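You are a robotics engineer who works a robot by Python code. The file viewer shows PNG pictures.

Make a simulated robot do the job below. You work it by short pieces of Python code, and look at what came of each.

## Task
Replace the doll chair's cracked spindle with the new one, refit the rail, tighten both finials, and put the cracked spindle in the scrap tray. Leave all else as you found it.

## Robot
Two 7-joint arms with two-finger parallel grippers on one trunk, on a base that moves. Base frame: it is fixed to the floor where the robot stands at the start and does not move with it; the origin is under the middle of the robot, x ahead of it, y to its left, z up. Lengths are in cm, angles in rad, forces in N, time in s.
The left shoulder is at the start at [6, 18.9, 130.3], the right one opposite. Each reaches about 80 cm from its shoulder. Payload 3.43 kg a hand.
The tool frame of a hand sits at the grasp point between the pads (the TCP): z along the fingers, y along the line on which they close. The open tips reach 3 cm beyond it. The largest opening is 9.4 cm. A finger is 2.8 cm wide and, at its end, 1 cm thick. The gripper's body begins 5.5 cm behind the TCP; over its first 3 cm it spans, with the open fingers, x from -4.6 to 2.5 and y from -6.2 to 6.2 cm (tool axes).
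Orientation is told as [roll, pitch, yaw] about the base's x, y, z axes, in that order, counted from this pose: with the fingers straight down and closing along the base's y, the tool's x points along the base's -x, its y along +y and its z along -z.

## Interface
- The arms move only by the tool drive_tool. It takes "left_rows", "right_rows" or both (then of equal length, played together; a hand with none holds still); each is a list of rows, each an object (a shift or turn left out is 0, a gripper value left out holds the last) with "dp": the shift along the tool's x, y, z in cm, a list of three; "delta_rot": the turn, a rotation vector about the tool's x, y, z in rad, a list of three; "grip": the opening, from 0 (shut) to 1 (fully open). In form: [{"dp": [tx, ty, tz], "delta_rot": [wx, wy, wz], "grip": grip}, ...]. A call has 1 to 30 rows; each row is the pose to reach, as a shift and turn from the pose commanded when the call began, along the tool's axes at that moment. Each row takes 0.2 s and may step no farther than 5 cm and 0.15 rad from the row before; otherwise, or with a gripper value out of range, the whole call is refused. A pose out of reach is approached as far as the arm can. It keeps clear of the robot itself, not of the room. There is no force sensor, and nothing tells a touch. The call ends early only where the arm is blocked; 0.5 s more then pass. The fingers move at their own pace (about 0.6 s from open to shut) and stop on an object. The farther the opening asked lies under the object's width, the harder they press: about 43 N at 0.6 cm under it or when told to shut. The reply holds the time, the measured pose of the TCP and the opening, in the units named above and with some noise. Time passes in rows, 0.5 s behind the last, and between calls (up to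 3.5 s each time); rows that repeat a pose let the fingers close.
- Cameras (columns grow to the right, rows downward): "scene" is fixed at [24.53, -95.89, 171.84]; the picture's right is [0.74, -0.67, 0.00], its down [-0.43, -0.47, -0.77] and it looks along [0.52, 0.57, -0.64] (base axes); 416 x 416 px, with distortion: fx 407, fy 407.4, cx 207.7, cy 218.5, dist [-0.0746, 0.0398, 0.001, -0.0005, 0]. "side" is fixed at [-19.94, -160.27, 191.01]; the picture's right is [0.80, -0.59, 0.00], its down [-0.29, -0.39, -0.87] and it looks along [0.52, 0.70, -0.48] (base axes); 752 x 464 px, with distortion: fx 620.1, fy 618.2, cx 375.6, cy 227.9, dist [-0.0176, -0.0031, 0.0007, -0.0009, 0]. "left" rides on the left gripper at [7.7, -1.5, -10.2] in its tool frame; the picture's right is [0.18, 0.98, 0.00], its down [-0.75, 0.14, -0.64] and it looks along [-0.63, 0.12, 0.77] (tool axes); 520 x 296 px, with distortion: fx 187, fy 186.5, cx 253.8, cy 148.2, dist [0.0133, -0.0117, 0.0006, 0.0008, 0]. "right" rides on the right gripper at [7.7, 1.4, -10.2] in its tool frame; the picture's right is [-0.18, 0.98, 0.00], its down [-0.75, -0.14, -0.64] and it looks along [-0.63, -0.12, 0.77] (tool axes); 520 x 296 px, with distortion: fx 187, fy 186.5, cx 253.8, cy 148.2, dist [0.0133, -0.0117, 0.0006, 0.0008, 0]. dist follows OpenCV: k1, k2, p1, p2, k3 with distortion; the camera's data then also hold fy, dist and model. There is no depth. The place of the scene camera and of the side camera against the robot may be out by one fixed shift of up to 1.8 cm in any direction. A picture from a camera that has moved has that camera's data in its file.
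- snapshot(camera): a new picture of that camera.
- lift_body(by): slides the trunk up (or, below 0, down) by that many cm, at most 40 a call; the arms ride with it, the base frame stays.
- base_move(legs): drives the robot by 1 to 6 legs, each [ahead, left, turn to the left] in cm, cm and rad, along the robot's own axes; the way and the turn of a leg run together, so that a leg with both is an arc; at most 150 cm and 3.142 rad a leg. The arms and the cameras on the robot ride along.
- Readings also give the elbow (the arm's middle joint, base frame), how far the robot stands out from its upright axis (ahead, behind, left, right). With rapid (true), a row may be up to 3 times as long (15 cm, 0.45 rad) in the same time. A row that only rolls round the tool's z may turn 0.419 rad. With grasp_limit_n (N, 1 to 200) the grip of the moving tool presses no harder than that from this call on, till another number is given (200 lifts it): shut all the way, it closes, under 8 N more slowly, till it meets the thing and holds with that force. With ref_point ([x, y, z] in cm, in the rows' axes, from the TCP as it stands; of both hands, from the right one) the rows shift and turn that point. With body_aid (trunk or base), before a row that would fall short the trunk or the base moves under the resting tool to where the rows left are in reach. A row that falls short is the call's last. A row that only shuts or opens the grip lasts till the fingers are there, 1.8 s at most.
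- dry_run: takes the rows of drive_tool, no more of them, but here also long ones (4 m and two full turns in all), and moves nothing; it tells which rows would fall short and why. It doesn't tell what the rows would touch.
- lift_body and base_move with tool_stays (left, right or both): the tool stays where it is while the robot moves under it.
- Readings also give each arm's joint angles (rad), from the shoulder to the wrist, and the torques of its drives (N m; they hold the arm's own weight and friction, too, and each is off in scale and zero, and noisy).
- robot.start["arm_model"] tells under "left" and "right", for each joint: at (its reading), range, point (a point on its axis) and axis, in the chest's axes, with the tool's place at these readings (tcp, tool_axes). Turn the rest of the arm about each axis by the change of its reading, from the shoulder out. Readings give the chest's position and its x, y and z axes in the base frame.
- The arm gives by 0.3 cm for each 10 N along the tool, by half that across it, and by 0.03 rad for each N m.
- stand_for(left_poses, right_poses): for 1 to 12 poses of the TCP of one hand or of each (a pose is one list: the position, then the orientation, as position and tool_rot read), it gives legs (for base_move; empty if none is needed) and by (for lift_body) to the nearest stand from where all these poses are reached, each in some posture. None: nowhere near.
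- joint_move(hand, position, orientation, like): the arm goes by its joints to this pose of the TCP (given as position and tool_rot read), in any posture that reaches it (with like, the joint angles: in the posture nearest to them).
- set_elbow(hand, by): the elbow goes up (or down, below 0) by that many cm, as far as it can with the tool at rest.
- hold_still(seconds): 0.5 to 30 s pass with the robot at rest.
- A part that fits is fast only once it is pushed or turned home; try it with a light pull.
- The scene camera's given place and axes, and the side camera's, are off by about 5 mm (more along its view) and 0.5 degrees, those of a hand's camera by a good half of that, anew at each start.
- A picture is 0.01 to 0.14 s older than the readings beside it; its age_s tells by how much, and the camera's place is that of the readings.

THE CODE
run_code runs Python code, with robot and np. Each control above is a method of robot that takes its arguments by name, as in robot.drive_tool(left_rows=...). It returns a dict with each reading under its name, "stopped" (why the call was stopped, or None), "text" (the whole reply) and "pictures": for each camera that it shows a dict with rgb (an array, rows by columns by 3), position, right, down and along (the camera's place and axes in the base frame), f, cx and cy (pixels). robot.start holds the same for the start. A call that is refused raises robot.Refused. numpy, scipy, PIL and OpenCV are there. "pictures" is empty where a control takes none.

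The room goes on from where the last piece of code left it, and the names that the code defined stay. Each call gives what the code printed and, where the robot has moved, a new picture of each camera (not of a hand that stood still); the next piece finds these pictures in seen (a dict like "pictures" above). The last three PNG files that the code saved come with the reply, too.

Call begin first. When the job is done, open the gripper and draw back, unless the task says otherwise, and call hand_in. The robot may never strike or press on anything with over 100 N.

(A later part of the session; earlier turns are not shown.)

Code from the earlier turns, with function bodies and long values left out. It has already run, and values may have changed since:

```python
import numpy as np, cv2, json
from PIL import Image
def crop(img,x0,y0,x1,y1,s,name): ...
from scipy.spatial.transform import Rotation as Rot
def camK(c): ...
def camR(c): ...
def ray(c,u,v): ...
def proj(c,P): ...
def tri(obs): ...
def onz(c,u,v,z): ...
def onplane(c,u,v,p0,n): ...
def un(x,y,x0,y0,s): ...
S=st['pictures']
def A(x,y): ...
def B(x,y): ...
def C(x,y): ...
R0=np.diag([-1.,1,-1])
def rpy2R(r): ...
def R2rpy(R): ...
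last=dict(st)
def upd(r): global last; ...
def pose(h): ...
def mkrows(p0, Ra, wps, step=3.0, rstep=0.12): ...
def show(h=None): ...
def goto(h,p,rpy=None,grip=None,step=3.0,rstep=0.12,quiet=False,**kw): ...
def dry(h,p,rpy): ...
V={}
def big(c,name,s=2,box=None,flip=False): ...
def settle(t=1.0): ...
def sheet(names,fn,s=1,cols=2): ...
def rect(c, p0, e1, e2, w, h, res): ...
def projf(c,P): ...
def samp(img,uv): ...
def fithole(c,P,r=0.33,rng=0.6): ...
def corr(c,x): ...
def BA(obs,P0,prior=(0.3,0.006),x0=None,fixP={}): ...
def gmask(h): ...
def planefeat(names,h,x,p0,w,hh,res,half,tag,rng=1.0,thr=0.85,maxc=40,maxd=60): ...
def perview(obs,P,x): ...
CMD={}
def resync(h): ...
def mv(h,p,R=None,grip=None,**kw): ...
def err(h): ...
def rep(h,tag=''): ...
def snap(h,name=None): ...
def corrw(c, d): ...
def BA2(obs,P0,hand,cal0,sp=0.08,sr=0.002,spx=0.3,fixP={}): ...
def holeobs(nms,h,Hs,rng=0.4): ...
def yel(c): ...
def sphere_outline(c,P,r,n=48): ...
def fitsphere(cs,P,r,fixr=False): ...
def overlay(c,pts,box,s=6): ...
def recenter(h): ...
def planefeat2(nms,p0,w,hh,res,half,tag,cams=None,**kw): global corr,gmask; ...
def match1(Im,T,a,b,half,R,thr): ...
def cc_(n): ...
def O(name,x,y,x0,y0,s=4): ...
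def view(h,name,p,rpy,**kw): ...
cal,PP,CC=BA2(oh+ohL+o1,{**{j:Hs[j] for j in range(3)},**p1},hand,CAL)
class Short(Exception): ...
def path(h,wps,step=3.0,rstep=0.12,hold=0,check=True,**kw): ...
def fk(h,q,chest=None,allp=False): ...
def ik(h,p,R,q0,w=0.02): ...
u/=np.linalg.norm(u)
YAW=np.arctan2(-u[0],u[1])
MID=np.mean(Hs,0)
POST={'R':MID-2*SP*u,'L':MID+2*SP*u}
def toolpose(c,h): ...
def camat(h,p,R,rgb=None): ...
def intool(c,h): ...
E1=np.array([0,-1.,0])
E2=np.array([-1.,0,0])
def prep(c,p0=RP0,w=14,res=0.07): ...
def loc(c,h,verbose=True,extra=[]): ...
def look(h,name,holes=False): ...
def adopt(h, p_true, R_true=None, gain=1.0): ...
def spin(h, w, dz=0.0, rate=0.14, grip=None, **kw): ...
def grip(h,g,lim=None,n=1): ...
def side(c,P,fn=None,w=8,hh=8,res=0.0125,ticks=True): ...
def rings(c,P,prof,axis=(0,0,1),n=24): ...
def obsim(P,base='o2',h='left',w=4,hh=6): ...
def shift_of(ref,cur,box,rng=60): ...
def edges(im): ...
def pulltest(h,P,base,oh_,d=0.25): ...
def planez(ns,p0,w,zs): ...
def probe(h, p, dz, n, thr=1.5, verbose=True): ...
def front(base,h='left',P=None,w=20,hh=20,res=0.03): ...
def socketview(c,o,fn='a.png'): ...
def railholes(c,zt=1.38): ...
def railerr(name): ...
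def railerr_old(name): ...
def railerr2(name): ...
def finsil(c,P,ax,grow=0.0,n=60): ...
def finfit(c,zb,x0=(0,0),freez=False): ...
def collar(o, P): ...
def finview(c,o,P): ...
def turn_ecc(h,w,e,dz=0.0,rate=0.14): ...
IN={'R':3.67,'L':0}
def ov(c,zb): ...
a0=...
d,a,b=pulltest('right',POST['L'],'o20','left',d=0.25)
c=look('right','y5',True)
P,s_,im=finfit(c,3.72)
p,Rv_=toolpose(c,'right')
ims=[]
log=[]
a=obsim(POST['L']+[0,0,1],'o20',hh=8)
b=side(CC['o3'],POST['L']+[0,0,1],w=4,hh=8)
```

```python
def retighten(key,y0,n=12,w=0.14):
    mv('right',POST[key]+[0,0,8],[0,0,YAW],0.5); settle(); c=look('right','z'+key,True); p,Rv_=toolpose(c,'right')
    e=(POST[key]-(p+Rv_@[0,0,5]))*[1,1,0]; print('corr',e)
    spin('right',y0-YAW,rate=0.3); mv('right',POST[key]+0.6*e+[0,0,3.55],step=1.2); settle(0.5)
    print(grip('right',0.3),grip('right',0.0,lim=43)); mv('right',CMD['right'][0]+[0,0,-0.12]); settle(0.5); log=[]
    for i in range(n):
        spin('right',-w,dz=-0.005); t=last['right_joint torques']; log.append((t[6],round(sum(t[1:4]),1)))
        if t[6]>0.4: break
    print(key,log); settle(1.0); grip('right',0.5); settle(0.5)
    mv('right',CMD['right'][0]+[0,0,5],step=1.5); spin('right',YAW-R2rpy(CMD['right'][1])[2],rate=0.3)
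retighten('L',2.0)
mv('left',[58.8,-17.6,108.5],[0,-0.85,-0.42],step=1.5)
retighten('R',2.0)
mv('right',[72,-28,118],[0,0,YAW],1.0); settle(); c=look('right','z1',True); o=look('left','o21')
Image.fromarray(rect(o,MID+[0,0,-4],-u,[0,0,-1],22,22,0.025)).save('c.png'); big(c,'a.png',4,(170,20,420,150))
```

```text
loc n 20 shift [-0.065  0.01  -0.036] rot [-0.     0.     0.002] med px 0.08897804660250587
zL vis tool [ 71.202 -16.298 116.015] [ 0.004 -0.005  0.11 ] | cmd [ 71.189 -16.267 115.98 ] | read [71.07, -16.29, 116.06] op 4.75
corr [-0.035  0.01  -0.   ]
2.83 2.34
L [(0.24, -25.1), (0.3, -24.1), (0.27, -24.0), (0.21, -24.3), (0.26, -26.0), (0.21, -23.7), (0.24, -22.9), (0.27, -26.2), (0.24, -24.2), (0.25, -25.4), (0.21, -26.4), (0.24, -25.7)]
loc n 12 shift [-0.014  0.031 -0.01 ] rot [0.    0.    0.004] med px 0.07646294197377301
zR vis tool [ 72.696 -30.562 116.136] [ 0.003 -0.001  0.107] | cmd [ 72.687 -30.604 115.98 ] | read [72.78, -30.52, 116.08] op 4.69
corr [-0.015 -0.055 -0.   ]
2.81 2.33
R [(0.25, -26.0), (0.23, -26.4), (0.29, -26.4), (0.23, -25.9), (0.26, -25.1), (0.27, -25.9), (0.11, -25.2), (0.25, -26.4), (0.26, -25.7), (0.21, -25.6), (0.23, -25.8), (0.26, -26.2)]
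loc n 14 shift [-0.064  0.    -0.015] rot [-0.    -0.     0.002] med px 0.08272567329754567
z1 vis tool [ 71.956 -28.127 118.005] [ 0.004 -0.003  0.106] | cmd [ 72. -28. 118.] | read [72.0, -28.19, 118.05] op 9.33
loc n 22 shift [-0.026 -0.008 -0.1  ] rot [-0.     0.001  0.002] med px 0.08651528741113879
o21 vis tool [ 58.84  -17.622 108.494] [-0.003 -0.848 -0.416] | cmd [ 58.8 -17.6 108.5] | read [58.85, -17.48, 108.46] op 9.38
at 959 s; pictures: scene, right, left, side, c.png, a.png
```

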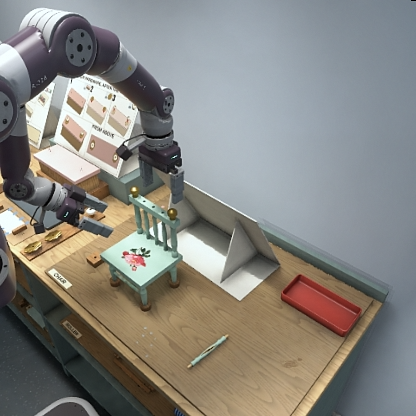

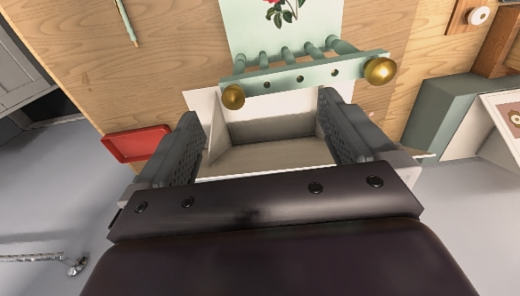

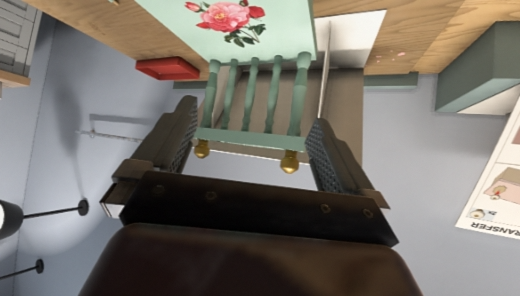

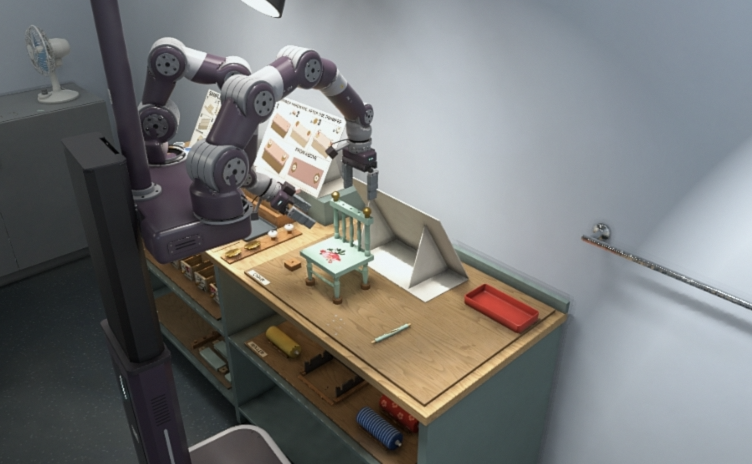

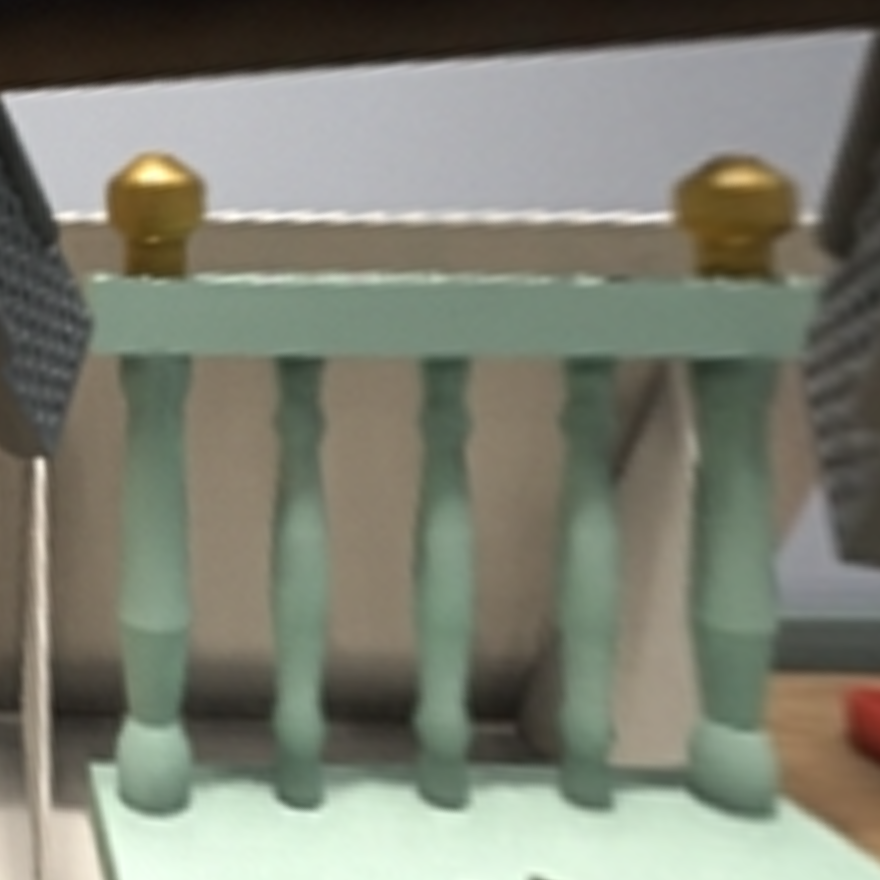

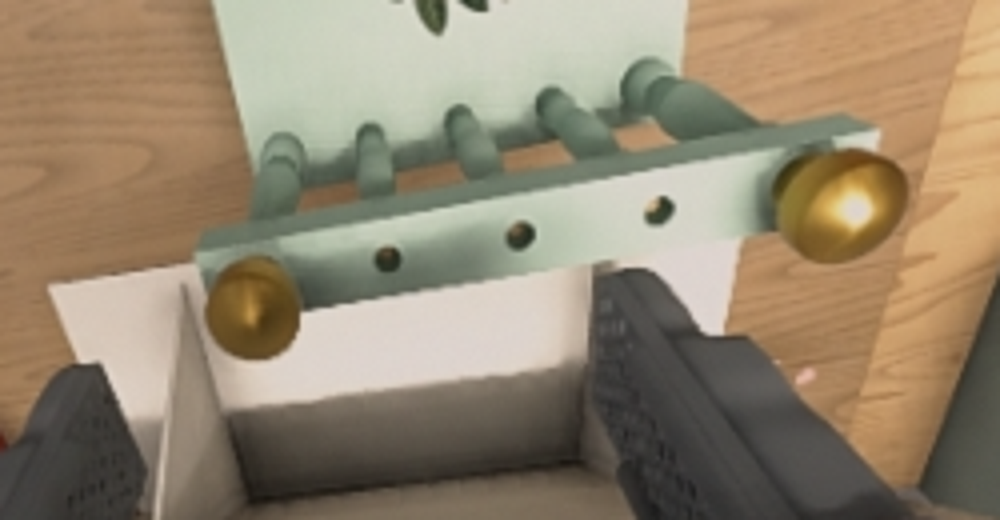

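```python
mv('left',[55,-16,119],[0,0,-0.42]); mv('left',[50,4,124],[0,0,0])
mv('right',[68,-45,118],[0,0,0],0.4); view('right','m0',[72,-56,104],[0,0,0]); view('right','m1',[65,-53.3,97],[0,0,0])
ims=[]
for n in ('k0','z1','m0'):
    im=rect(cc_(n),[92,-62,85.3],E1,E2,34,24,0.08).copy(); ims.append(im)
Image.fromarray(np.hstack(ims)).save('a.png')
Image.fromarray(rect(cc_('m1'),[64,-53.3,83.75],E1,E2,10,20,0.025)).save('b.png')
```

```text
m0 right cmd [ 72. -56. 104.] [-0.  0.  0.] err [ 0.26  0.02 -0.05] [0.002 0.    0.006] op 3.72
m1 right cmd [ 65.  -53.3  97. ] [0. 0. 0.] err [ 0.32 -0.05  0.03] [0.002 0.    0.006] op 3.72
at 971 s; pictures: scene, right, left, side, a.png, b.png
```

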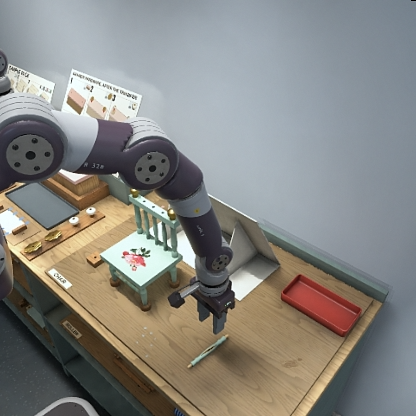

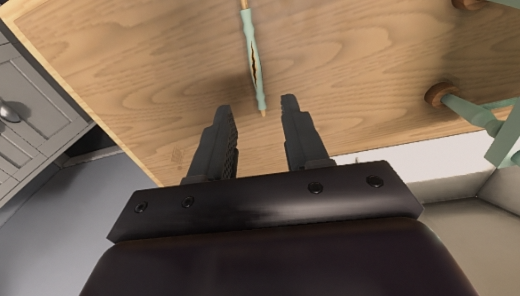

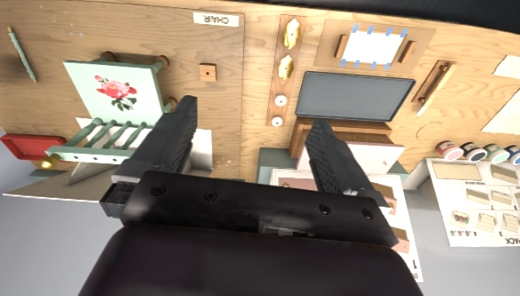

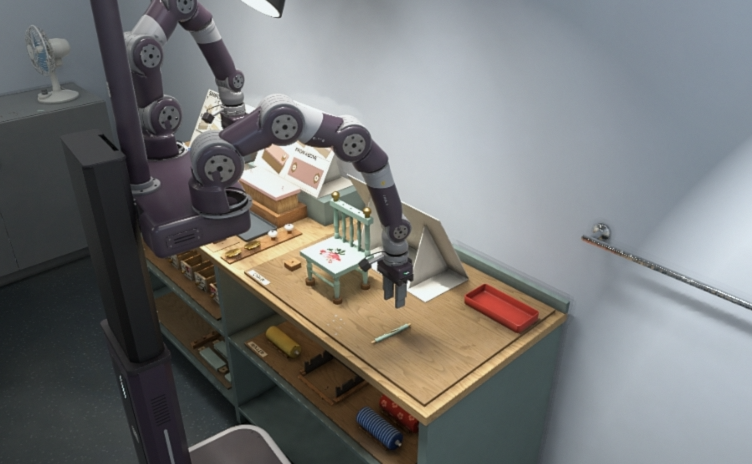

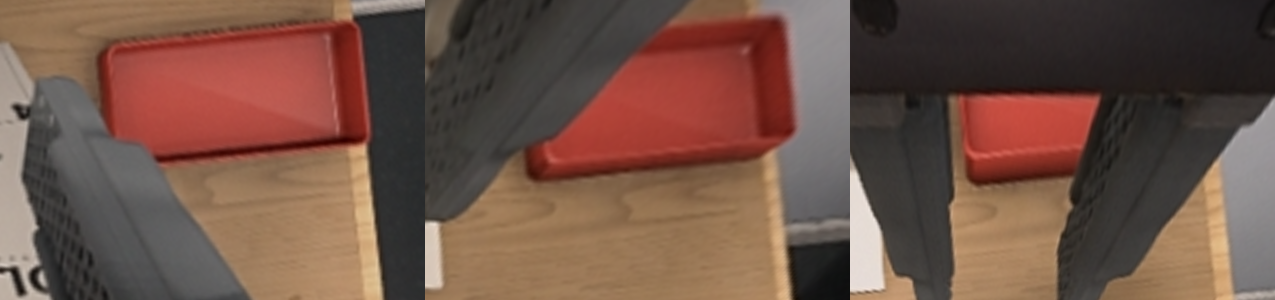

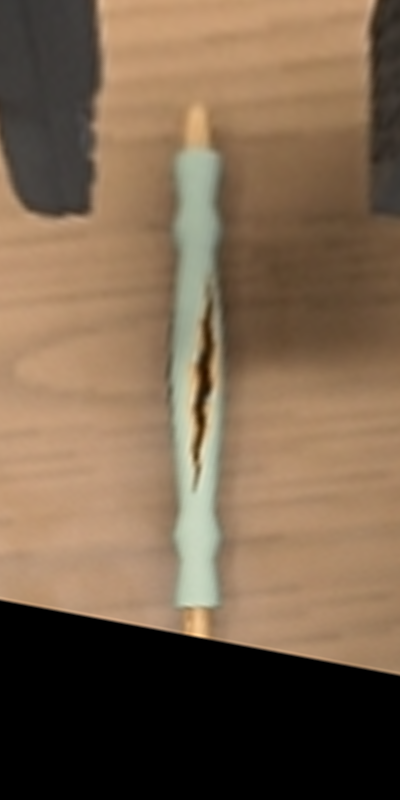

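```python
PS=np.array([64.55-0.25,-53.2,0])
mv('right',[*PS[:2],89],[0,0,0],0.33,step=2); mv('right',[*PS[:2],87],step=0.7); settle(0.5); c=look('right','m2')
print(probe('right',[*PS[:2],86.6],-0.15,6,thr=1.5))
mv('right',CMD['right'][0]+[0,0,0.3]); settle(0.5); show('right')
print(grip('right',0.2),grip('right',0.0,lim=15)); settle(0.5)
mv('right',CMD['right'][0]+[0,0,2],step=0.5); mv('right',CMD['right'][0]+[0,0,8]); settle(0.5); c=look('right','m3'); show('right')
```

```text
loc: few points 0
m2 vis tool [ 64.6   -53.007  87.044] [ 0.003 -0.     0.007] | cmd [ 64.3 -53.2  87. ] | read [64.54, -53.09, 87.13] op 3.05
z 86.60 read 86.73 [-13.26  -7.35  -2.28] sum -22.89 3.05
z 86.45 read 86.41 [-13.25  -7.27  -2.27] sum -22.79 3.05
z 86.30 read 86.28 [-13.27  -7.29  -2.25] sum -22.81 3.05
z 86.15 read 86.21 [-12.42  -6.97  -2.31] sum -21.70 3.05
z 86.00 read 86.21 [-11.57  -6.65  -2.2 ] sum -20.42 3.06
True
right [64.51, -53.19, 86.21] [0.0, 0.0, 0.006] op 3.05 q [0.305, 1.532, 0.511, 0.77, 0.007, 0.328, -0.319] tq [-0.33, -13.39, -7.33, -2.23, 0.04, 0.01, -0.05]
1.84 1.13
loc: few points 0
m3 vis tool [ 64.4   -53.176  96.423] [-0.     0.002  0.006] | cmd [ 64.3 -53.2  96.3] | read [64.43, -53.04, 96.46] op 1.13
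right [64.43, -53.04, 96.46] [0.0, 0.0, 0.004] op 1.13 q [0.305, 1.098, 0.658, 1.094, -0.002, 0.291, -0.309] tq [-0.37, -13.13, -8.11, -2.18, 0.01, 0.06, 0.0]
at 985 s; pictures: scene, right, side
```

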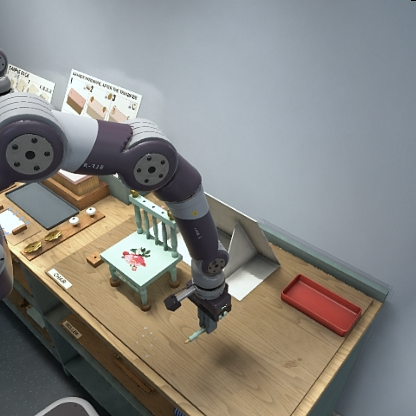

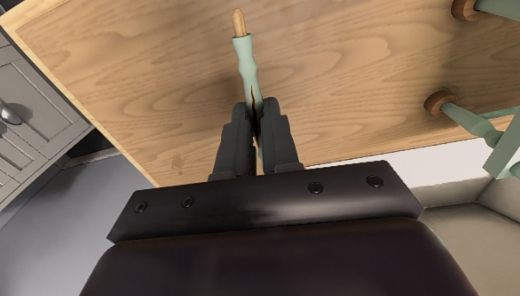

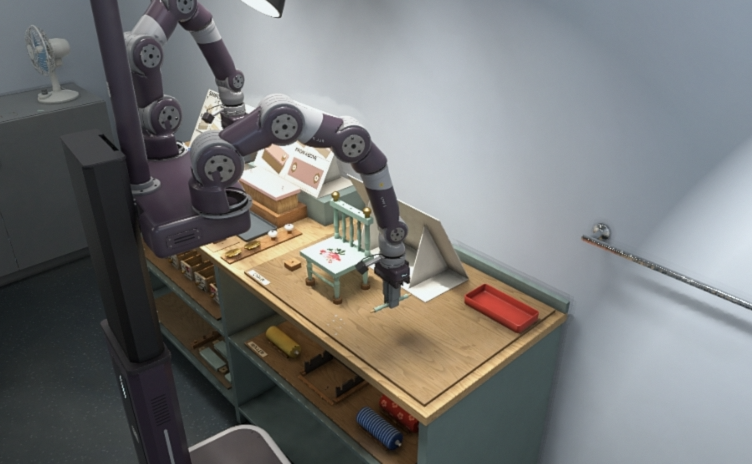

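```python
mv('right',[60,-45,121]); mv('left',[48,0,130],[0,0,0])
r=upd(robot.base_move(legs=[[0,-24,0],[0,0,0.1],[1.5,0,0]])); settle(); print(r['stopped']); print(last['text']); resync('left'); resync('right')
TR=np.array([96.4,-63.9]); 
def Rtray(t): return Rot.from_euler('z',0.104).as_matrix()@Rot.from_euler('y',-t).as_matrix()@Rot.from_euler('z',np.pi/2).as_matrix()@R0
_c=last['chest position']
for dz in (-14,-18,-22):
    for t in (0.5,0.6,0.7):
        last['chest position']=[_c[0],_c[1],_c[2]+dz]
        z=Rtray(t)[:,2]; print(dz,t,ik('right',np.r_[TR,84.9]-2.4*z,Rtray(t),np.array([0,1.4,0.2,0.3,0,0.3,-1.57])))
last['chest position']=_c
```

```text
None
clock: 992.7
left_position: [47.25, -21.52, 129.96]
left_tool_rot: [-0.001, 0.002, 0.094]
left_opening: 9.38
left_joint angles: [0.141, -0.319, 0.628, 2.19, 0.0, 0.642, -0.145]
left_joint torques: [-0.5, -5.31, -7.17, -3.41, 0.0, 0.17, 0.08]
left_elbow: [28.59, -25.86, 170.14]
right_position: [63.29, -65.12, 121.1]
right_tool_rot: [-0.001, 0.0, 0.103]
right_opening: 1.13
right_joint angles: [0.119, 0.225, 0.67, 1.749, -0.002, 0.496, -0.124]
right_joint torques: [-0.36, -9.37, -8.79, -2.82, 0.01, 0.05, -0.04]
right_elbow: [46.99, -64.69, 163.51]
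trunk travel left (down, up): [-98.2, 0.8]
robot x, y, heading: [21.44, -46.34, 0.091]
stands out: [44.6, 25.4, 28.2, 27.8]
chest position: [21.48, -46.04, 140.93]
chest axes: [[0.9954, 0.0962, -0.0013], [-0.0962, 0.9954, 0.0], [0.0013, 0.0001, 1.0]]
-14 0.5 (array([ 0.111,  1.946, -0.215,  0.343,  0.106,  0.56 , -1.764]), np.float64(1.01579751162895))
-14 0.6 (array([ 0.115,  1.832,  0.013,  0.286,  0.172,  0.419, -1.83 ]), np.float64(9.489060625954346e-05))
-14 0.7 (array([ 0.12 ,  1.694,  0.356,  0.114,  0.288,  0.294, -1.944]), np.float64(4.382796805004418e-05))
-18 0.5 (array([ 0.111,  1.736, -0.004,  0.319,  0.102,  0.596, -1.76 ]), np.float64(0.00010210221584102973))
-18 0.6 (array([ 0.115,  1.511,  0.336,  0.325,  0.19 ,  0.379, -1.849]), np.float64(2.4077188684107076e-05))
-18 0.7 (array([ 0.12 ,  1.436,  0.597,  0.141,  0.299,  0.283, -1.956]), np.float64(5.518096862655617e-05))
-22 0.5 (array([ 0.111,  1.464,  0.231,  0.39 ,  0.108,  0.563, -1.766]), np.float64(1.3417769222009706e-05))
-22 0.6 (array([ 0.115,  1.319,  0.444,  0.419,  0.195,  0.369, -1.854]), np.float64(3.089014731214954e-05))
-22 0.7 (array([ 0.12 ,  1.238,  0.71 ,  0.235,  0.307,  0.276, -1.964]), np.float64(6.121709158091284e-05))
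at 993 s; pictures: scene, right, left, side
```

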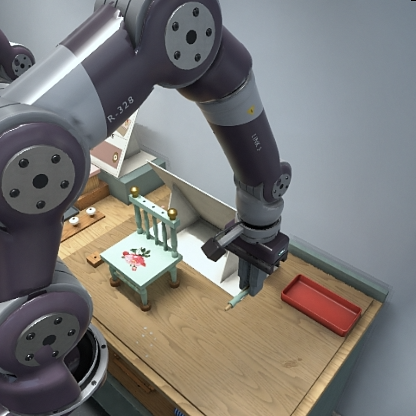

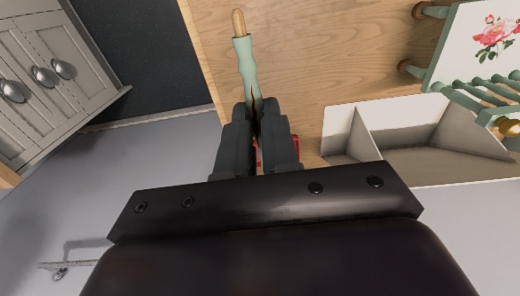

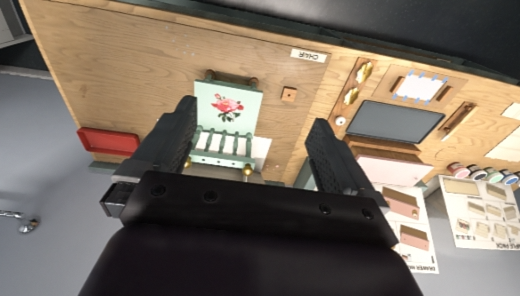

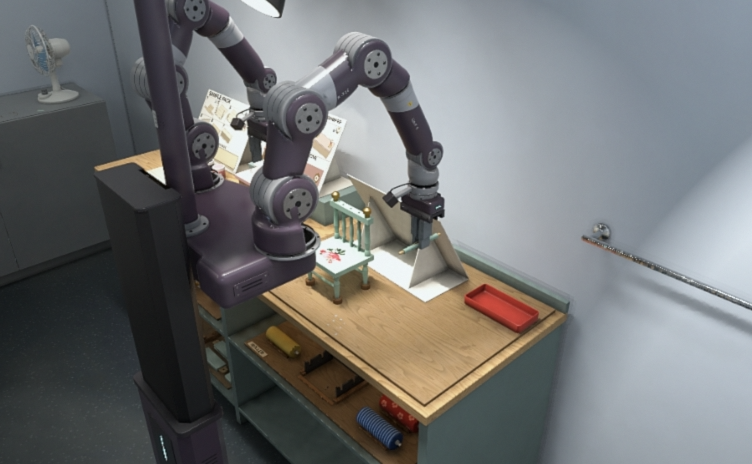

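```python
r=upd(robot.lift_body(by=-22)); settle(); resync('left'); resync('right'); show()
mv('right',[72,-65,101],[0,0,0.104]); spin('right',np.pi/2,rate=0.2)
RT=Rtray(0.5); zt_=RT[:,2]
mv('right',[84,-65,99],Rtray(0.3)); mv('right',np.r_[TR,93]-2.4*zt_+[-1,0,0],RT,step=2); settle(); show('right'); c=look('right','m4')
Image.fromarray(np.hstack([rect(c,[96.4,-63.9,z],E1,E2,28,16,0.05) for z in (85.7,83.4)])).save('a.png')
```

```text
left [47.09, -21.62, 108.09] [-0.001, 0.0, 0.094] op 9.38 q [0.141, -0.318, 0.635, 2.19, 0.0, 0.632, -0.145] tq [-0.13, -4.64, -6.61, -3.43, 0.08, 0.15, 0.07]
right [63.37, -65.13, 99.05] [-0.001, 0.0, 0.103] op 1.13 q [0.119, 0.223, 0.684, 1.742, -0.002, 0.492, -0.124] tq [-0.39, -8.86, -8.83, -3.08, 0.01, 0.01, -0.02]
right [94.16, -63.99, 94.97] [-0.497, -0.001, 1.673] op 1.13 q [0.108, 1.126, 0.29, 0.735, 0.119, 0.497, -1.777] tq [-0.38, -16.42, -11.7, -5.53, 0.04, -0.53, -0.03]
loc: few points 0
m4 vis tool [ 94.179 -63.979  95.081] [-0.497 -0.001  1.674] | cmd [ 94.256 -64.019  95.106] | read [94.16, -63.99, 94.97] op 1.13
at 1004 s; pictures: scene, right, left, side, a.png
```

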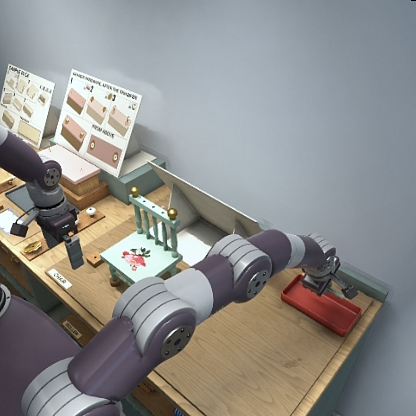

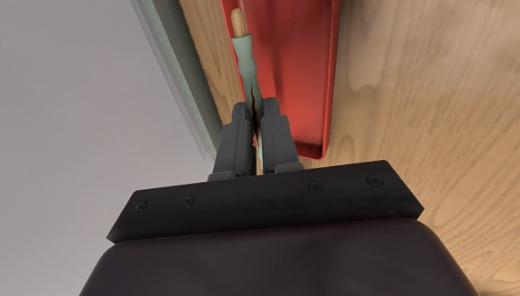

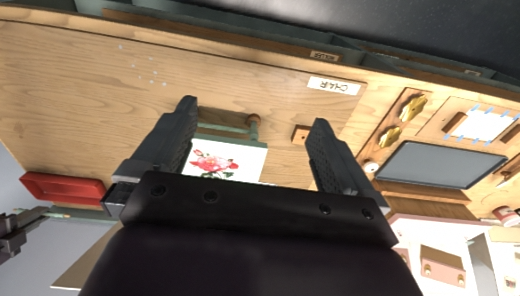

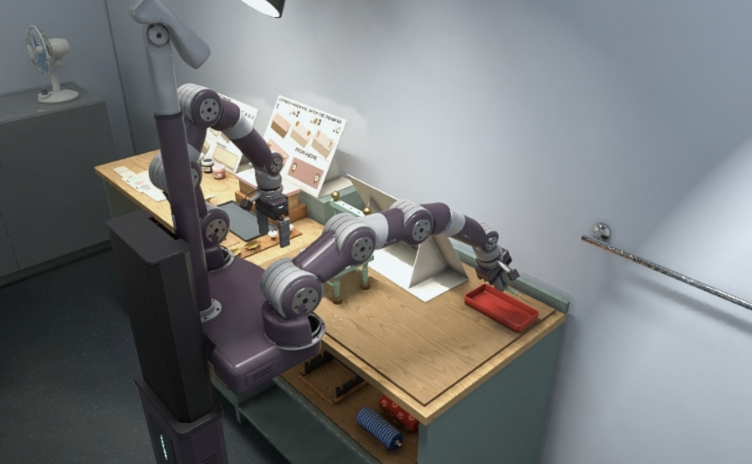

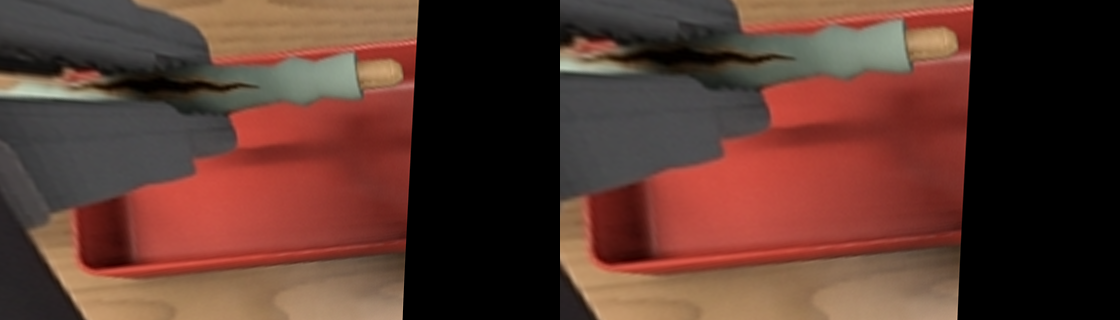

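```python
PT=np.r_[TR,85.6]-2.4*zt_
mv('right',PT+[0,0,2],RT,step=1.5); mv('right',PT,RT,step=0.6); settle()
print(probe('right',PT,-0.15,10,thr=2.2)); show('right'); c=look('right','m5')
```

```text
z 87.71 read 87.56 [-17.12 -11.53  -5.48] sum -34.13 1.13
z 87.56 read 87.49 [-17.   -11.51  -5.48] sum -33.99 1.13
z 87.41 read 87.24 [-17.03 -11.49  -5.49] sum -34.01 1.13
z 87.26 read 87.13 [-17.01 -11.6   -5.56] sum -34.17 1.13
z 87.11 read 87.02 [-17.1  -11.41  -5.49] sum -34.00 1.13
z 86.96 read 86.93 [-15.27  -9.96  -4.41] sum -29.64 1.13
True
right [95.28, -64.08, 86.93] [-0.501, -0.001, 1.675] op 1.13 q [0.11, 1.466, 0.162, 0.506, 0.117, 0.511, -1.777] tq [-0.3, -15.27, -9.96, -4.41, 0.02, -0.22, -0.03]
loc: few points 0
m5 vis tool [ 95.194 -64.134  86.926] [-0.499  0.     1.675] | cmd [ 95.256 -64.019  86.956] | read [95.28, -64.08, 86.93] op 1.13
at 1014 s; pictures: scene, right, side
```

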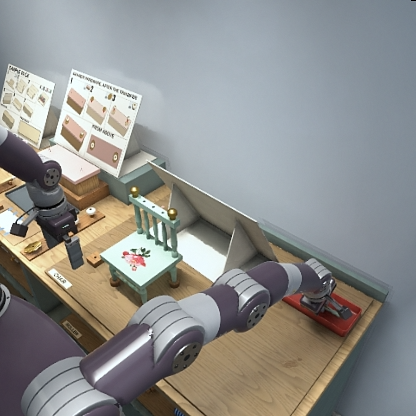

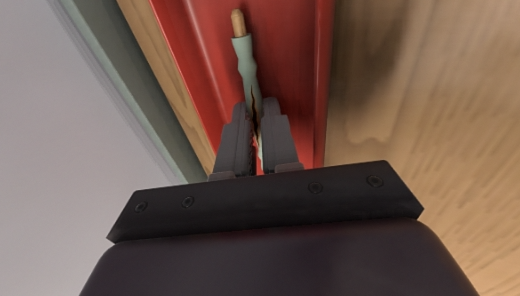

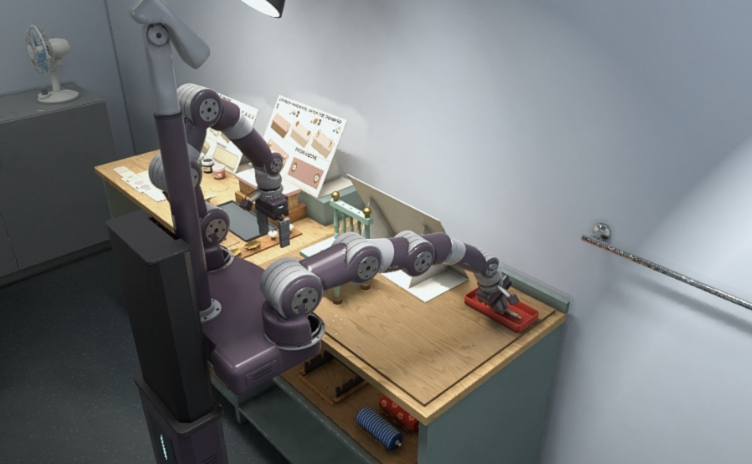

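```python
mv('right',CMD['right'][0]+[0,0,0.35]); print(grip('right',0.2)); settle(1.5); c=look('right','m6')
mv('right',CMD['right'][0]-1.5*zt_+[0,0,0.3],step=0.5); grip('right',0.3); mv('right',CMD['right'][0]-5*zt_+[0,0,4],step=1.5); grip('right',1.0)
mv('right',CMD['right'][0]+[0.5,-3,2]); settle(2.0); c=look('right','m7')
Image.fromarray(rect(c,[96.4,-63.9,84.2],E1,E2,28,16,0.035)).save('a.png'); big(V['m6'],'b.png',2)
```

```text
1.91
loc: few points 0
m6 vis tool [ 95.343 -64.079  87.201] [-0.496  0.     1.675] | cmd [ 95.256 -64.019  87.306] | read [95.32, -64.07, 87.2] op 1.97
loc: few points 0
m7 vis tool [ 92.623 -67.142  99.152] [-0.499  0.005  1.674] | cmd [ 92.656 -67.343  99.31 ] | read [92.68, -67.28, 99.15] op 9.39
at 1024 s; pictures: scene, right, side, a.png, b.png
```

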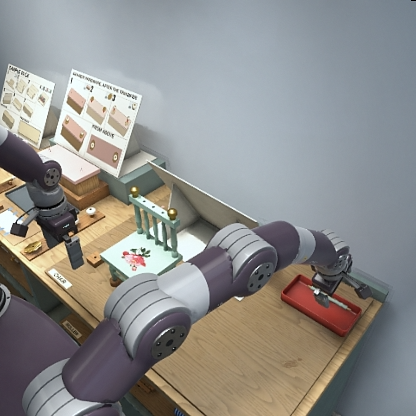

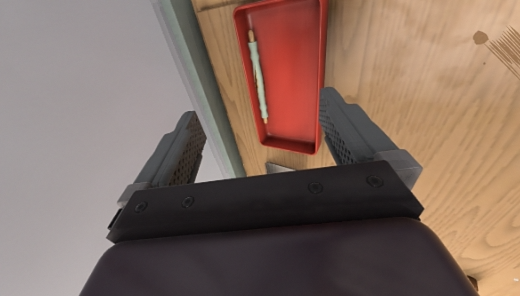

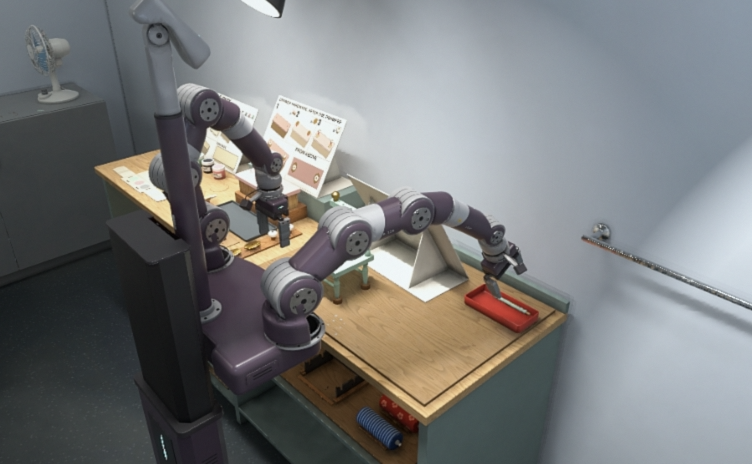

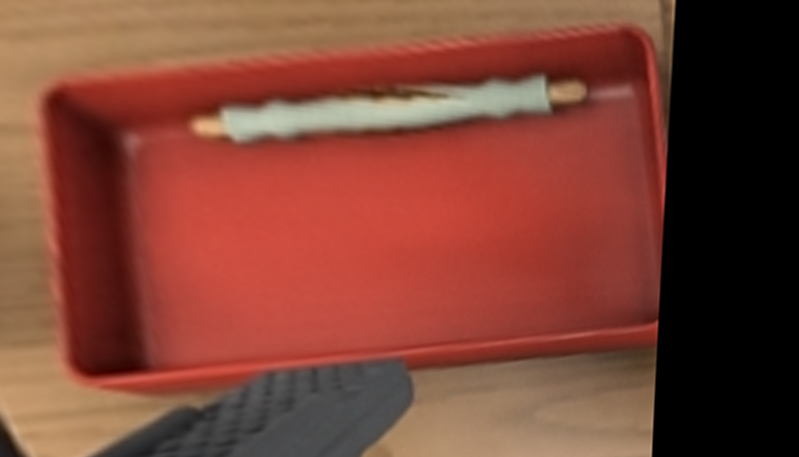

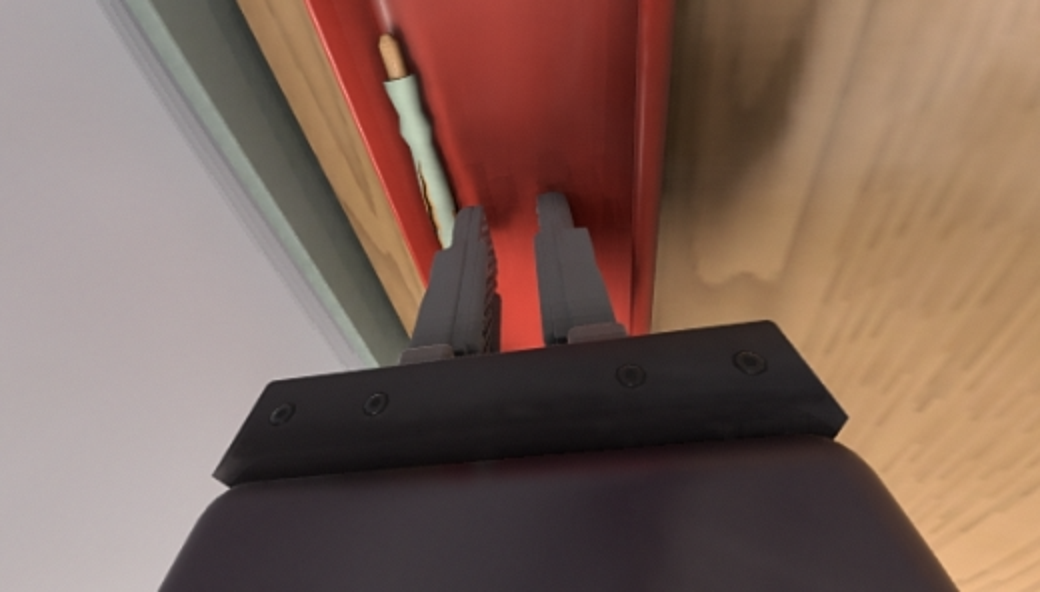

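```python
mv('right',[80,-65,103],Rtray(0.2)); mv('right',[62,-65,104],Rtray(0.0)); spin('right',-np.pi/2,rate=0.3)
r=upd(robot.lift_body(by=15)); settle(); resync('left'); resync('right'); cl=look('left','fin')
r=upd(robot.base_move(legs=[[-20,0,0],[0,0,-0.09],[0,38,0]])); settle(2.0); resync('left'); resync('right'); print(last['text'])
s1=snap('scene'); s2=snap('side')
def cmp(a,b,box,s,fn):
    x0,y0,x1,y1=box; Image.fromarray(cv2.resize(np.vstack([a[y0:y1,x0:x1],b[y0:y1,x0:x1]]),None,fx=s,fy=s,interpolation=cv2.INTER_CUBIC)).save(fn)
cmp(S['scene']['rgb'],s1['rgb'],(0,150,400,345),2.8,'a.png'); cmp(S['side']['rgb'],s2['rgb'],(200,165,570,345),3,'b.png')
```

```text
loc n 23 shift [-0.005  0.017  0.003] rot [0.    0.    0.001] med px 0.06446815323381827
fin vis tool [ 47.109 -21.457 123.204] [-0.    -0.     0.094] | cmd [ 47.01 -21.55 123.12] | read [47.01, -21.55, 123.12] op 9.38
clock: 1040.5
left_position: [29.24, 11.58, 123.06]
left_tool_rot: [0.0, -0.002, -0.003]
left_opening: 9.38
left_joint angles: [0.141, -0.312, 0.613, 2.199, 0.0, 0.641, -0.145]
left_joint torques: [-0.31, -4.42, -6.13, -3.51, 0.04, 0.1, 0.04]
left_elbow: [10.24, 8.87, 163.11]
right_position: [40.14, -33.08, 119.02]
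right_tool_rot: [0.0, 0.0, 0.007]
right_opening: 9.39
right_joint angles: [0.119, 0.086, 0.625, 1.815, 0.002, 0.616, -0.126]
right_joint torques: [-0.38, -7.86, -8.72, -3.55, 0.02, 0.02, -0.02]
right_elbow: [21.58, -30.67, 159.73]
trunk travel left (down, up): [-91.2, 7.8]
robot x, y, heading: [1.21, -10.48, -0.001]
stands out: [43.3, 24.0, 28.2, 28.9]
chest position: [1.46, -10.38, 134.01]
chest axes: [[1.0, 0.0014, -0.0008], [-0.0014, 1.0, 0.0], [0.0008, 0.0, 1.0]]
at 1041 s; pictures: scene, right, left, side, a.png, b.png
```

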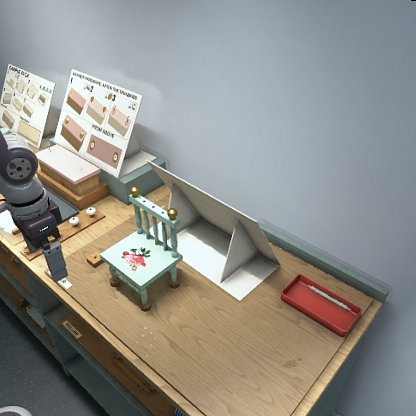

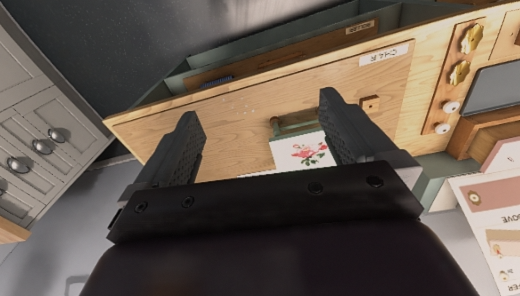

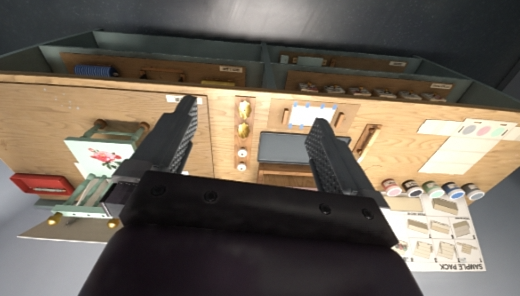

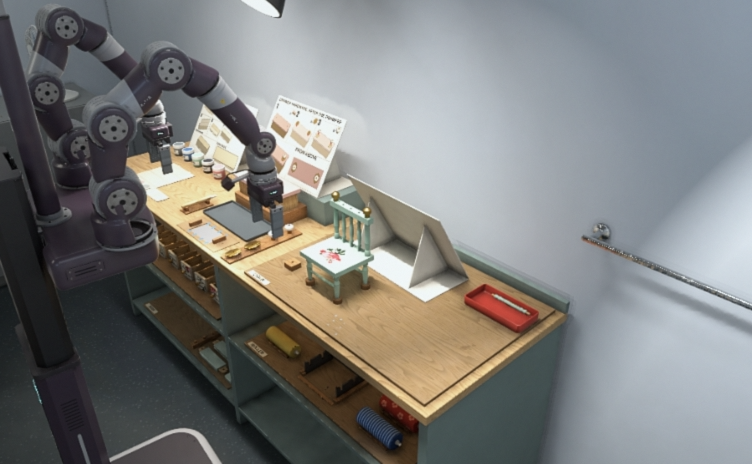

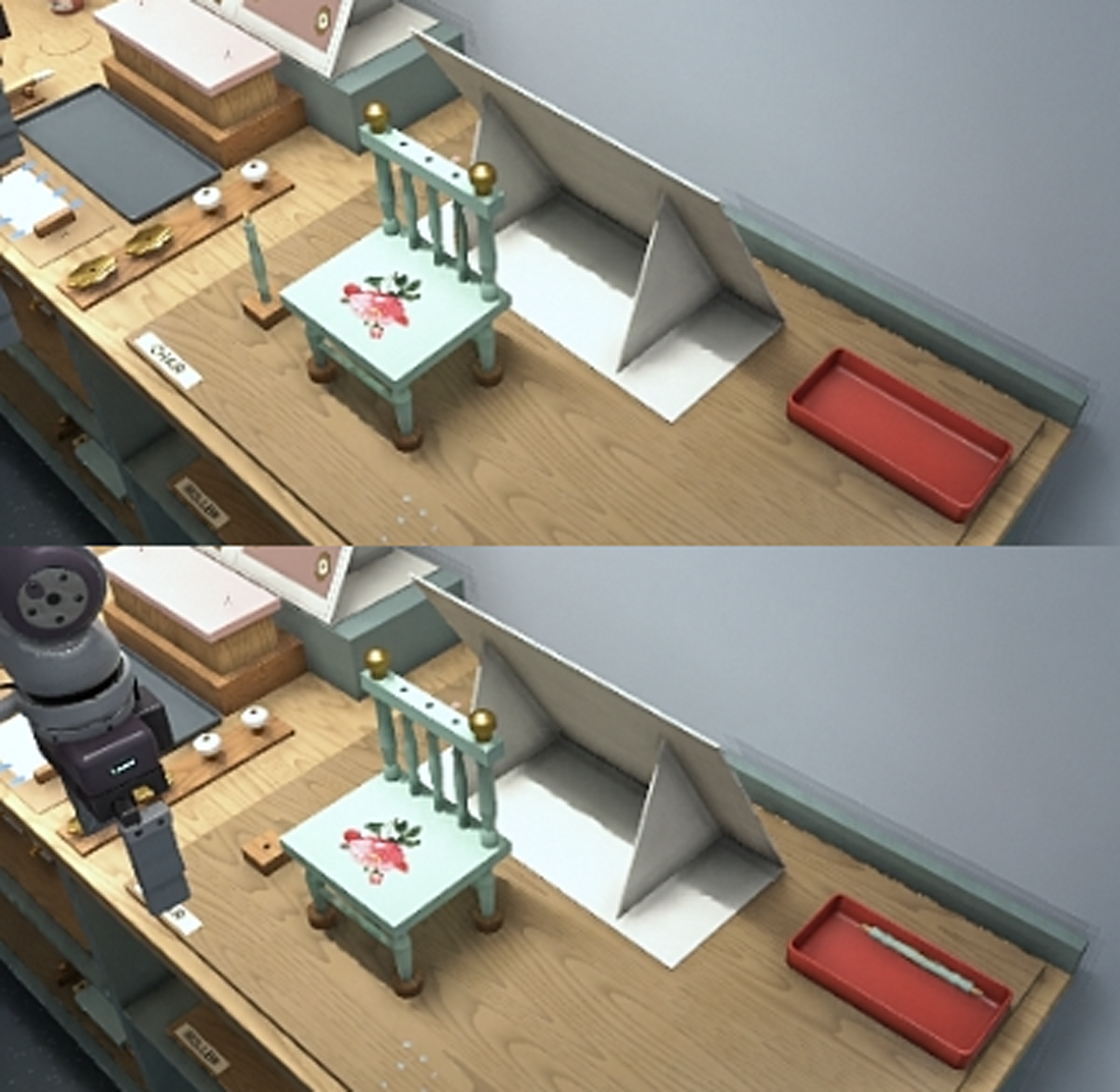

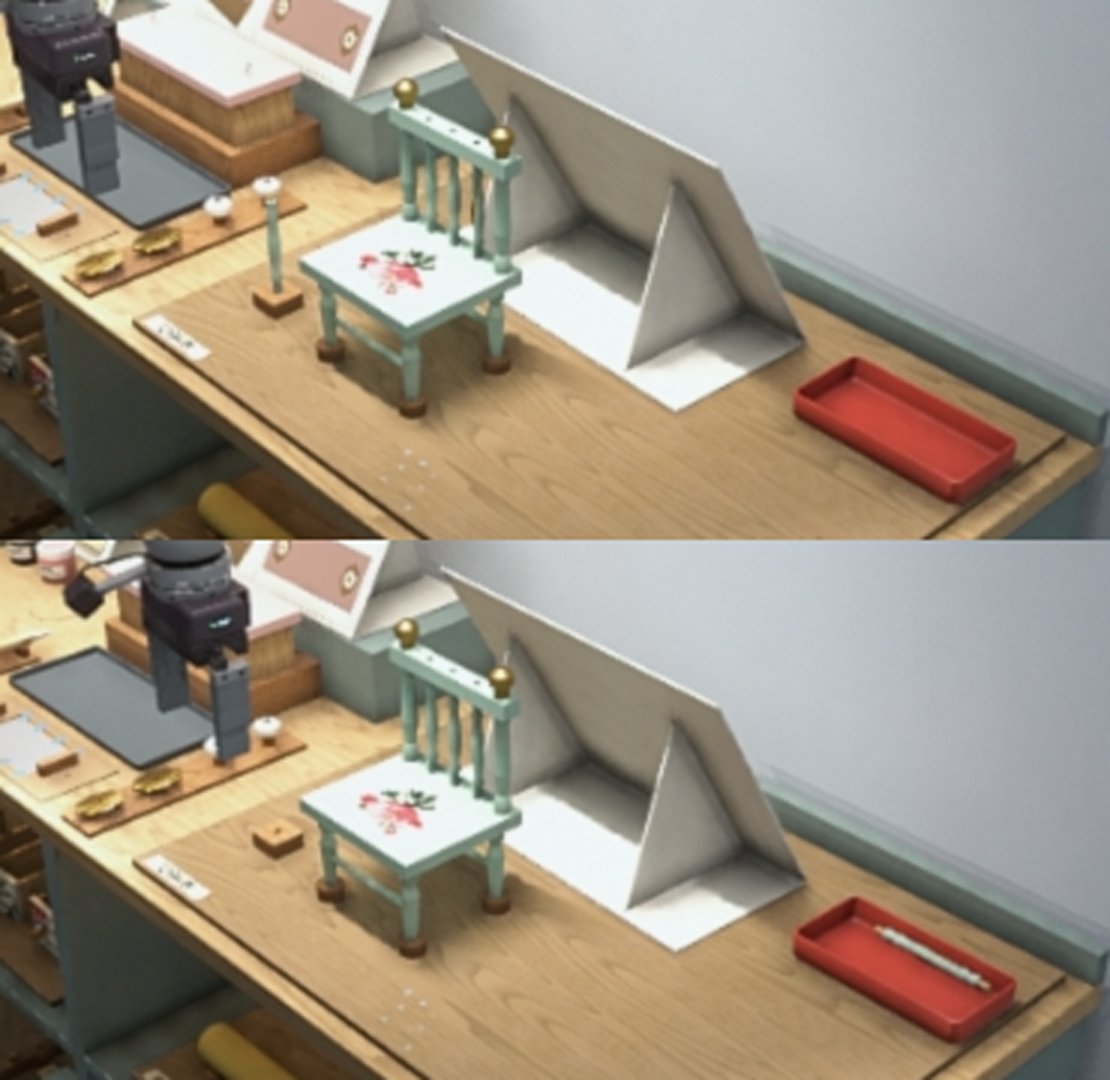

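Request:
hand_in()

```text
Handed in.
```

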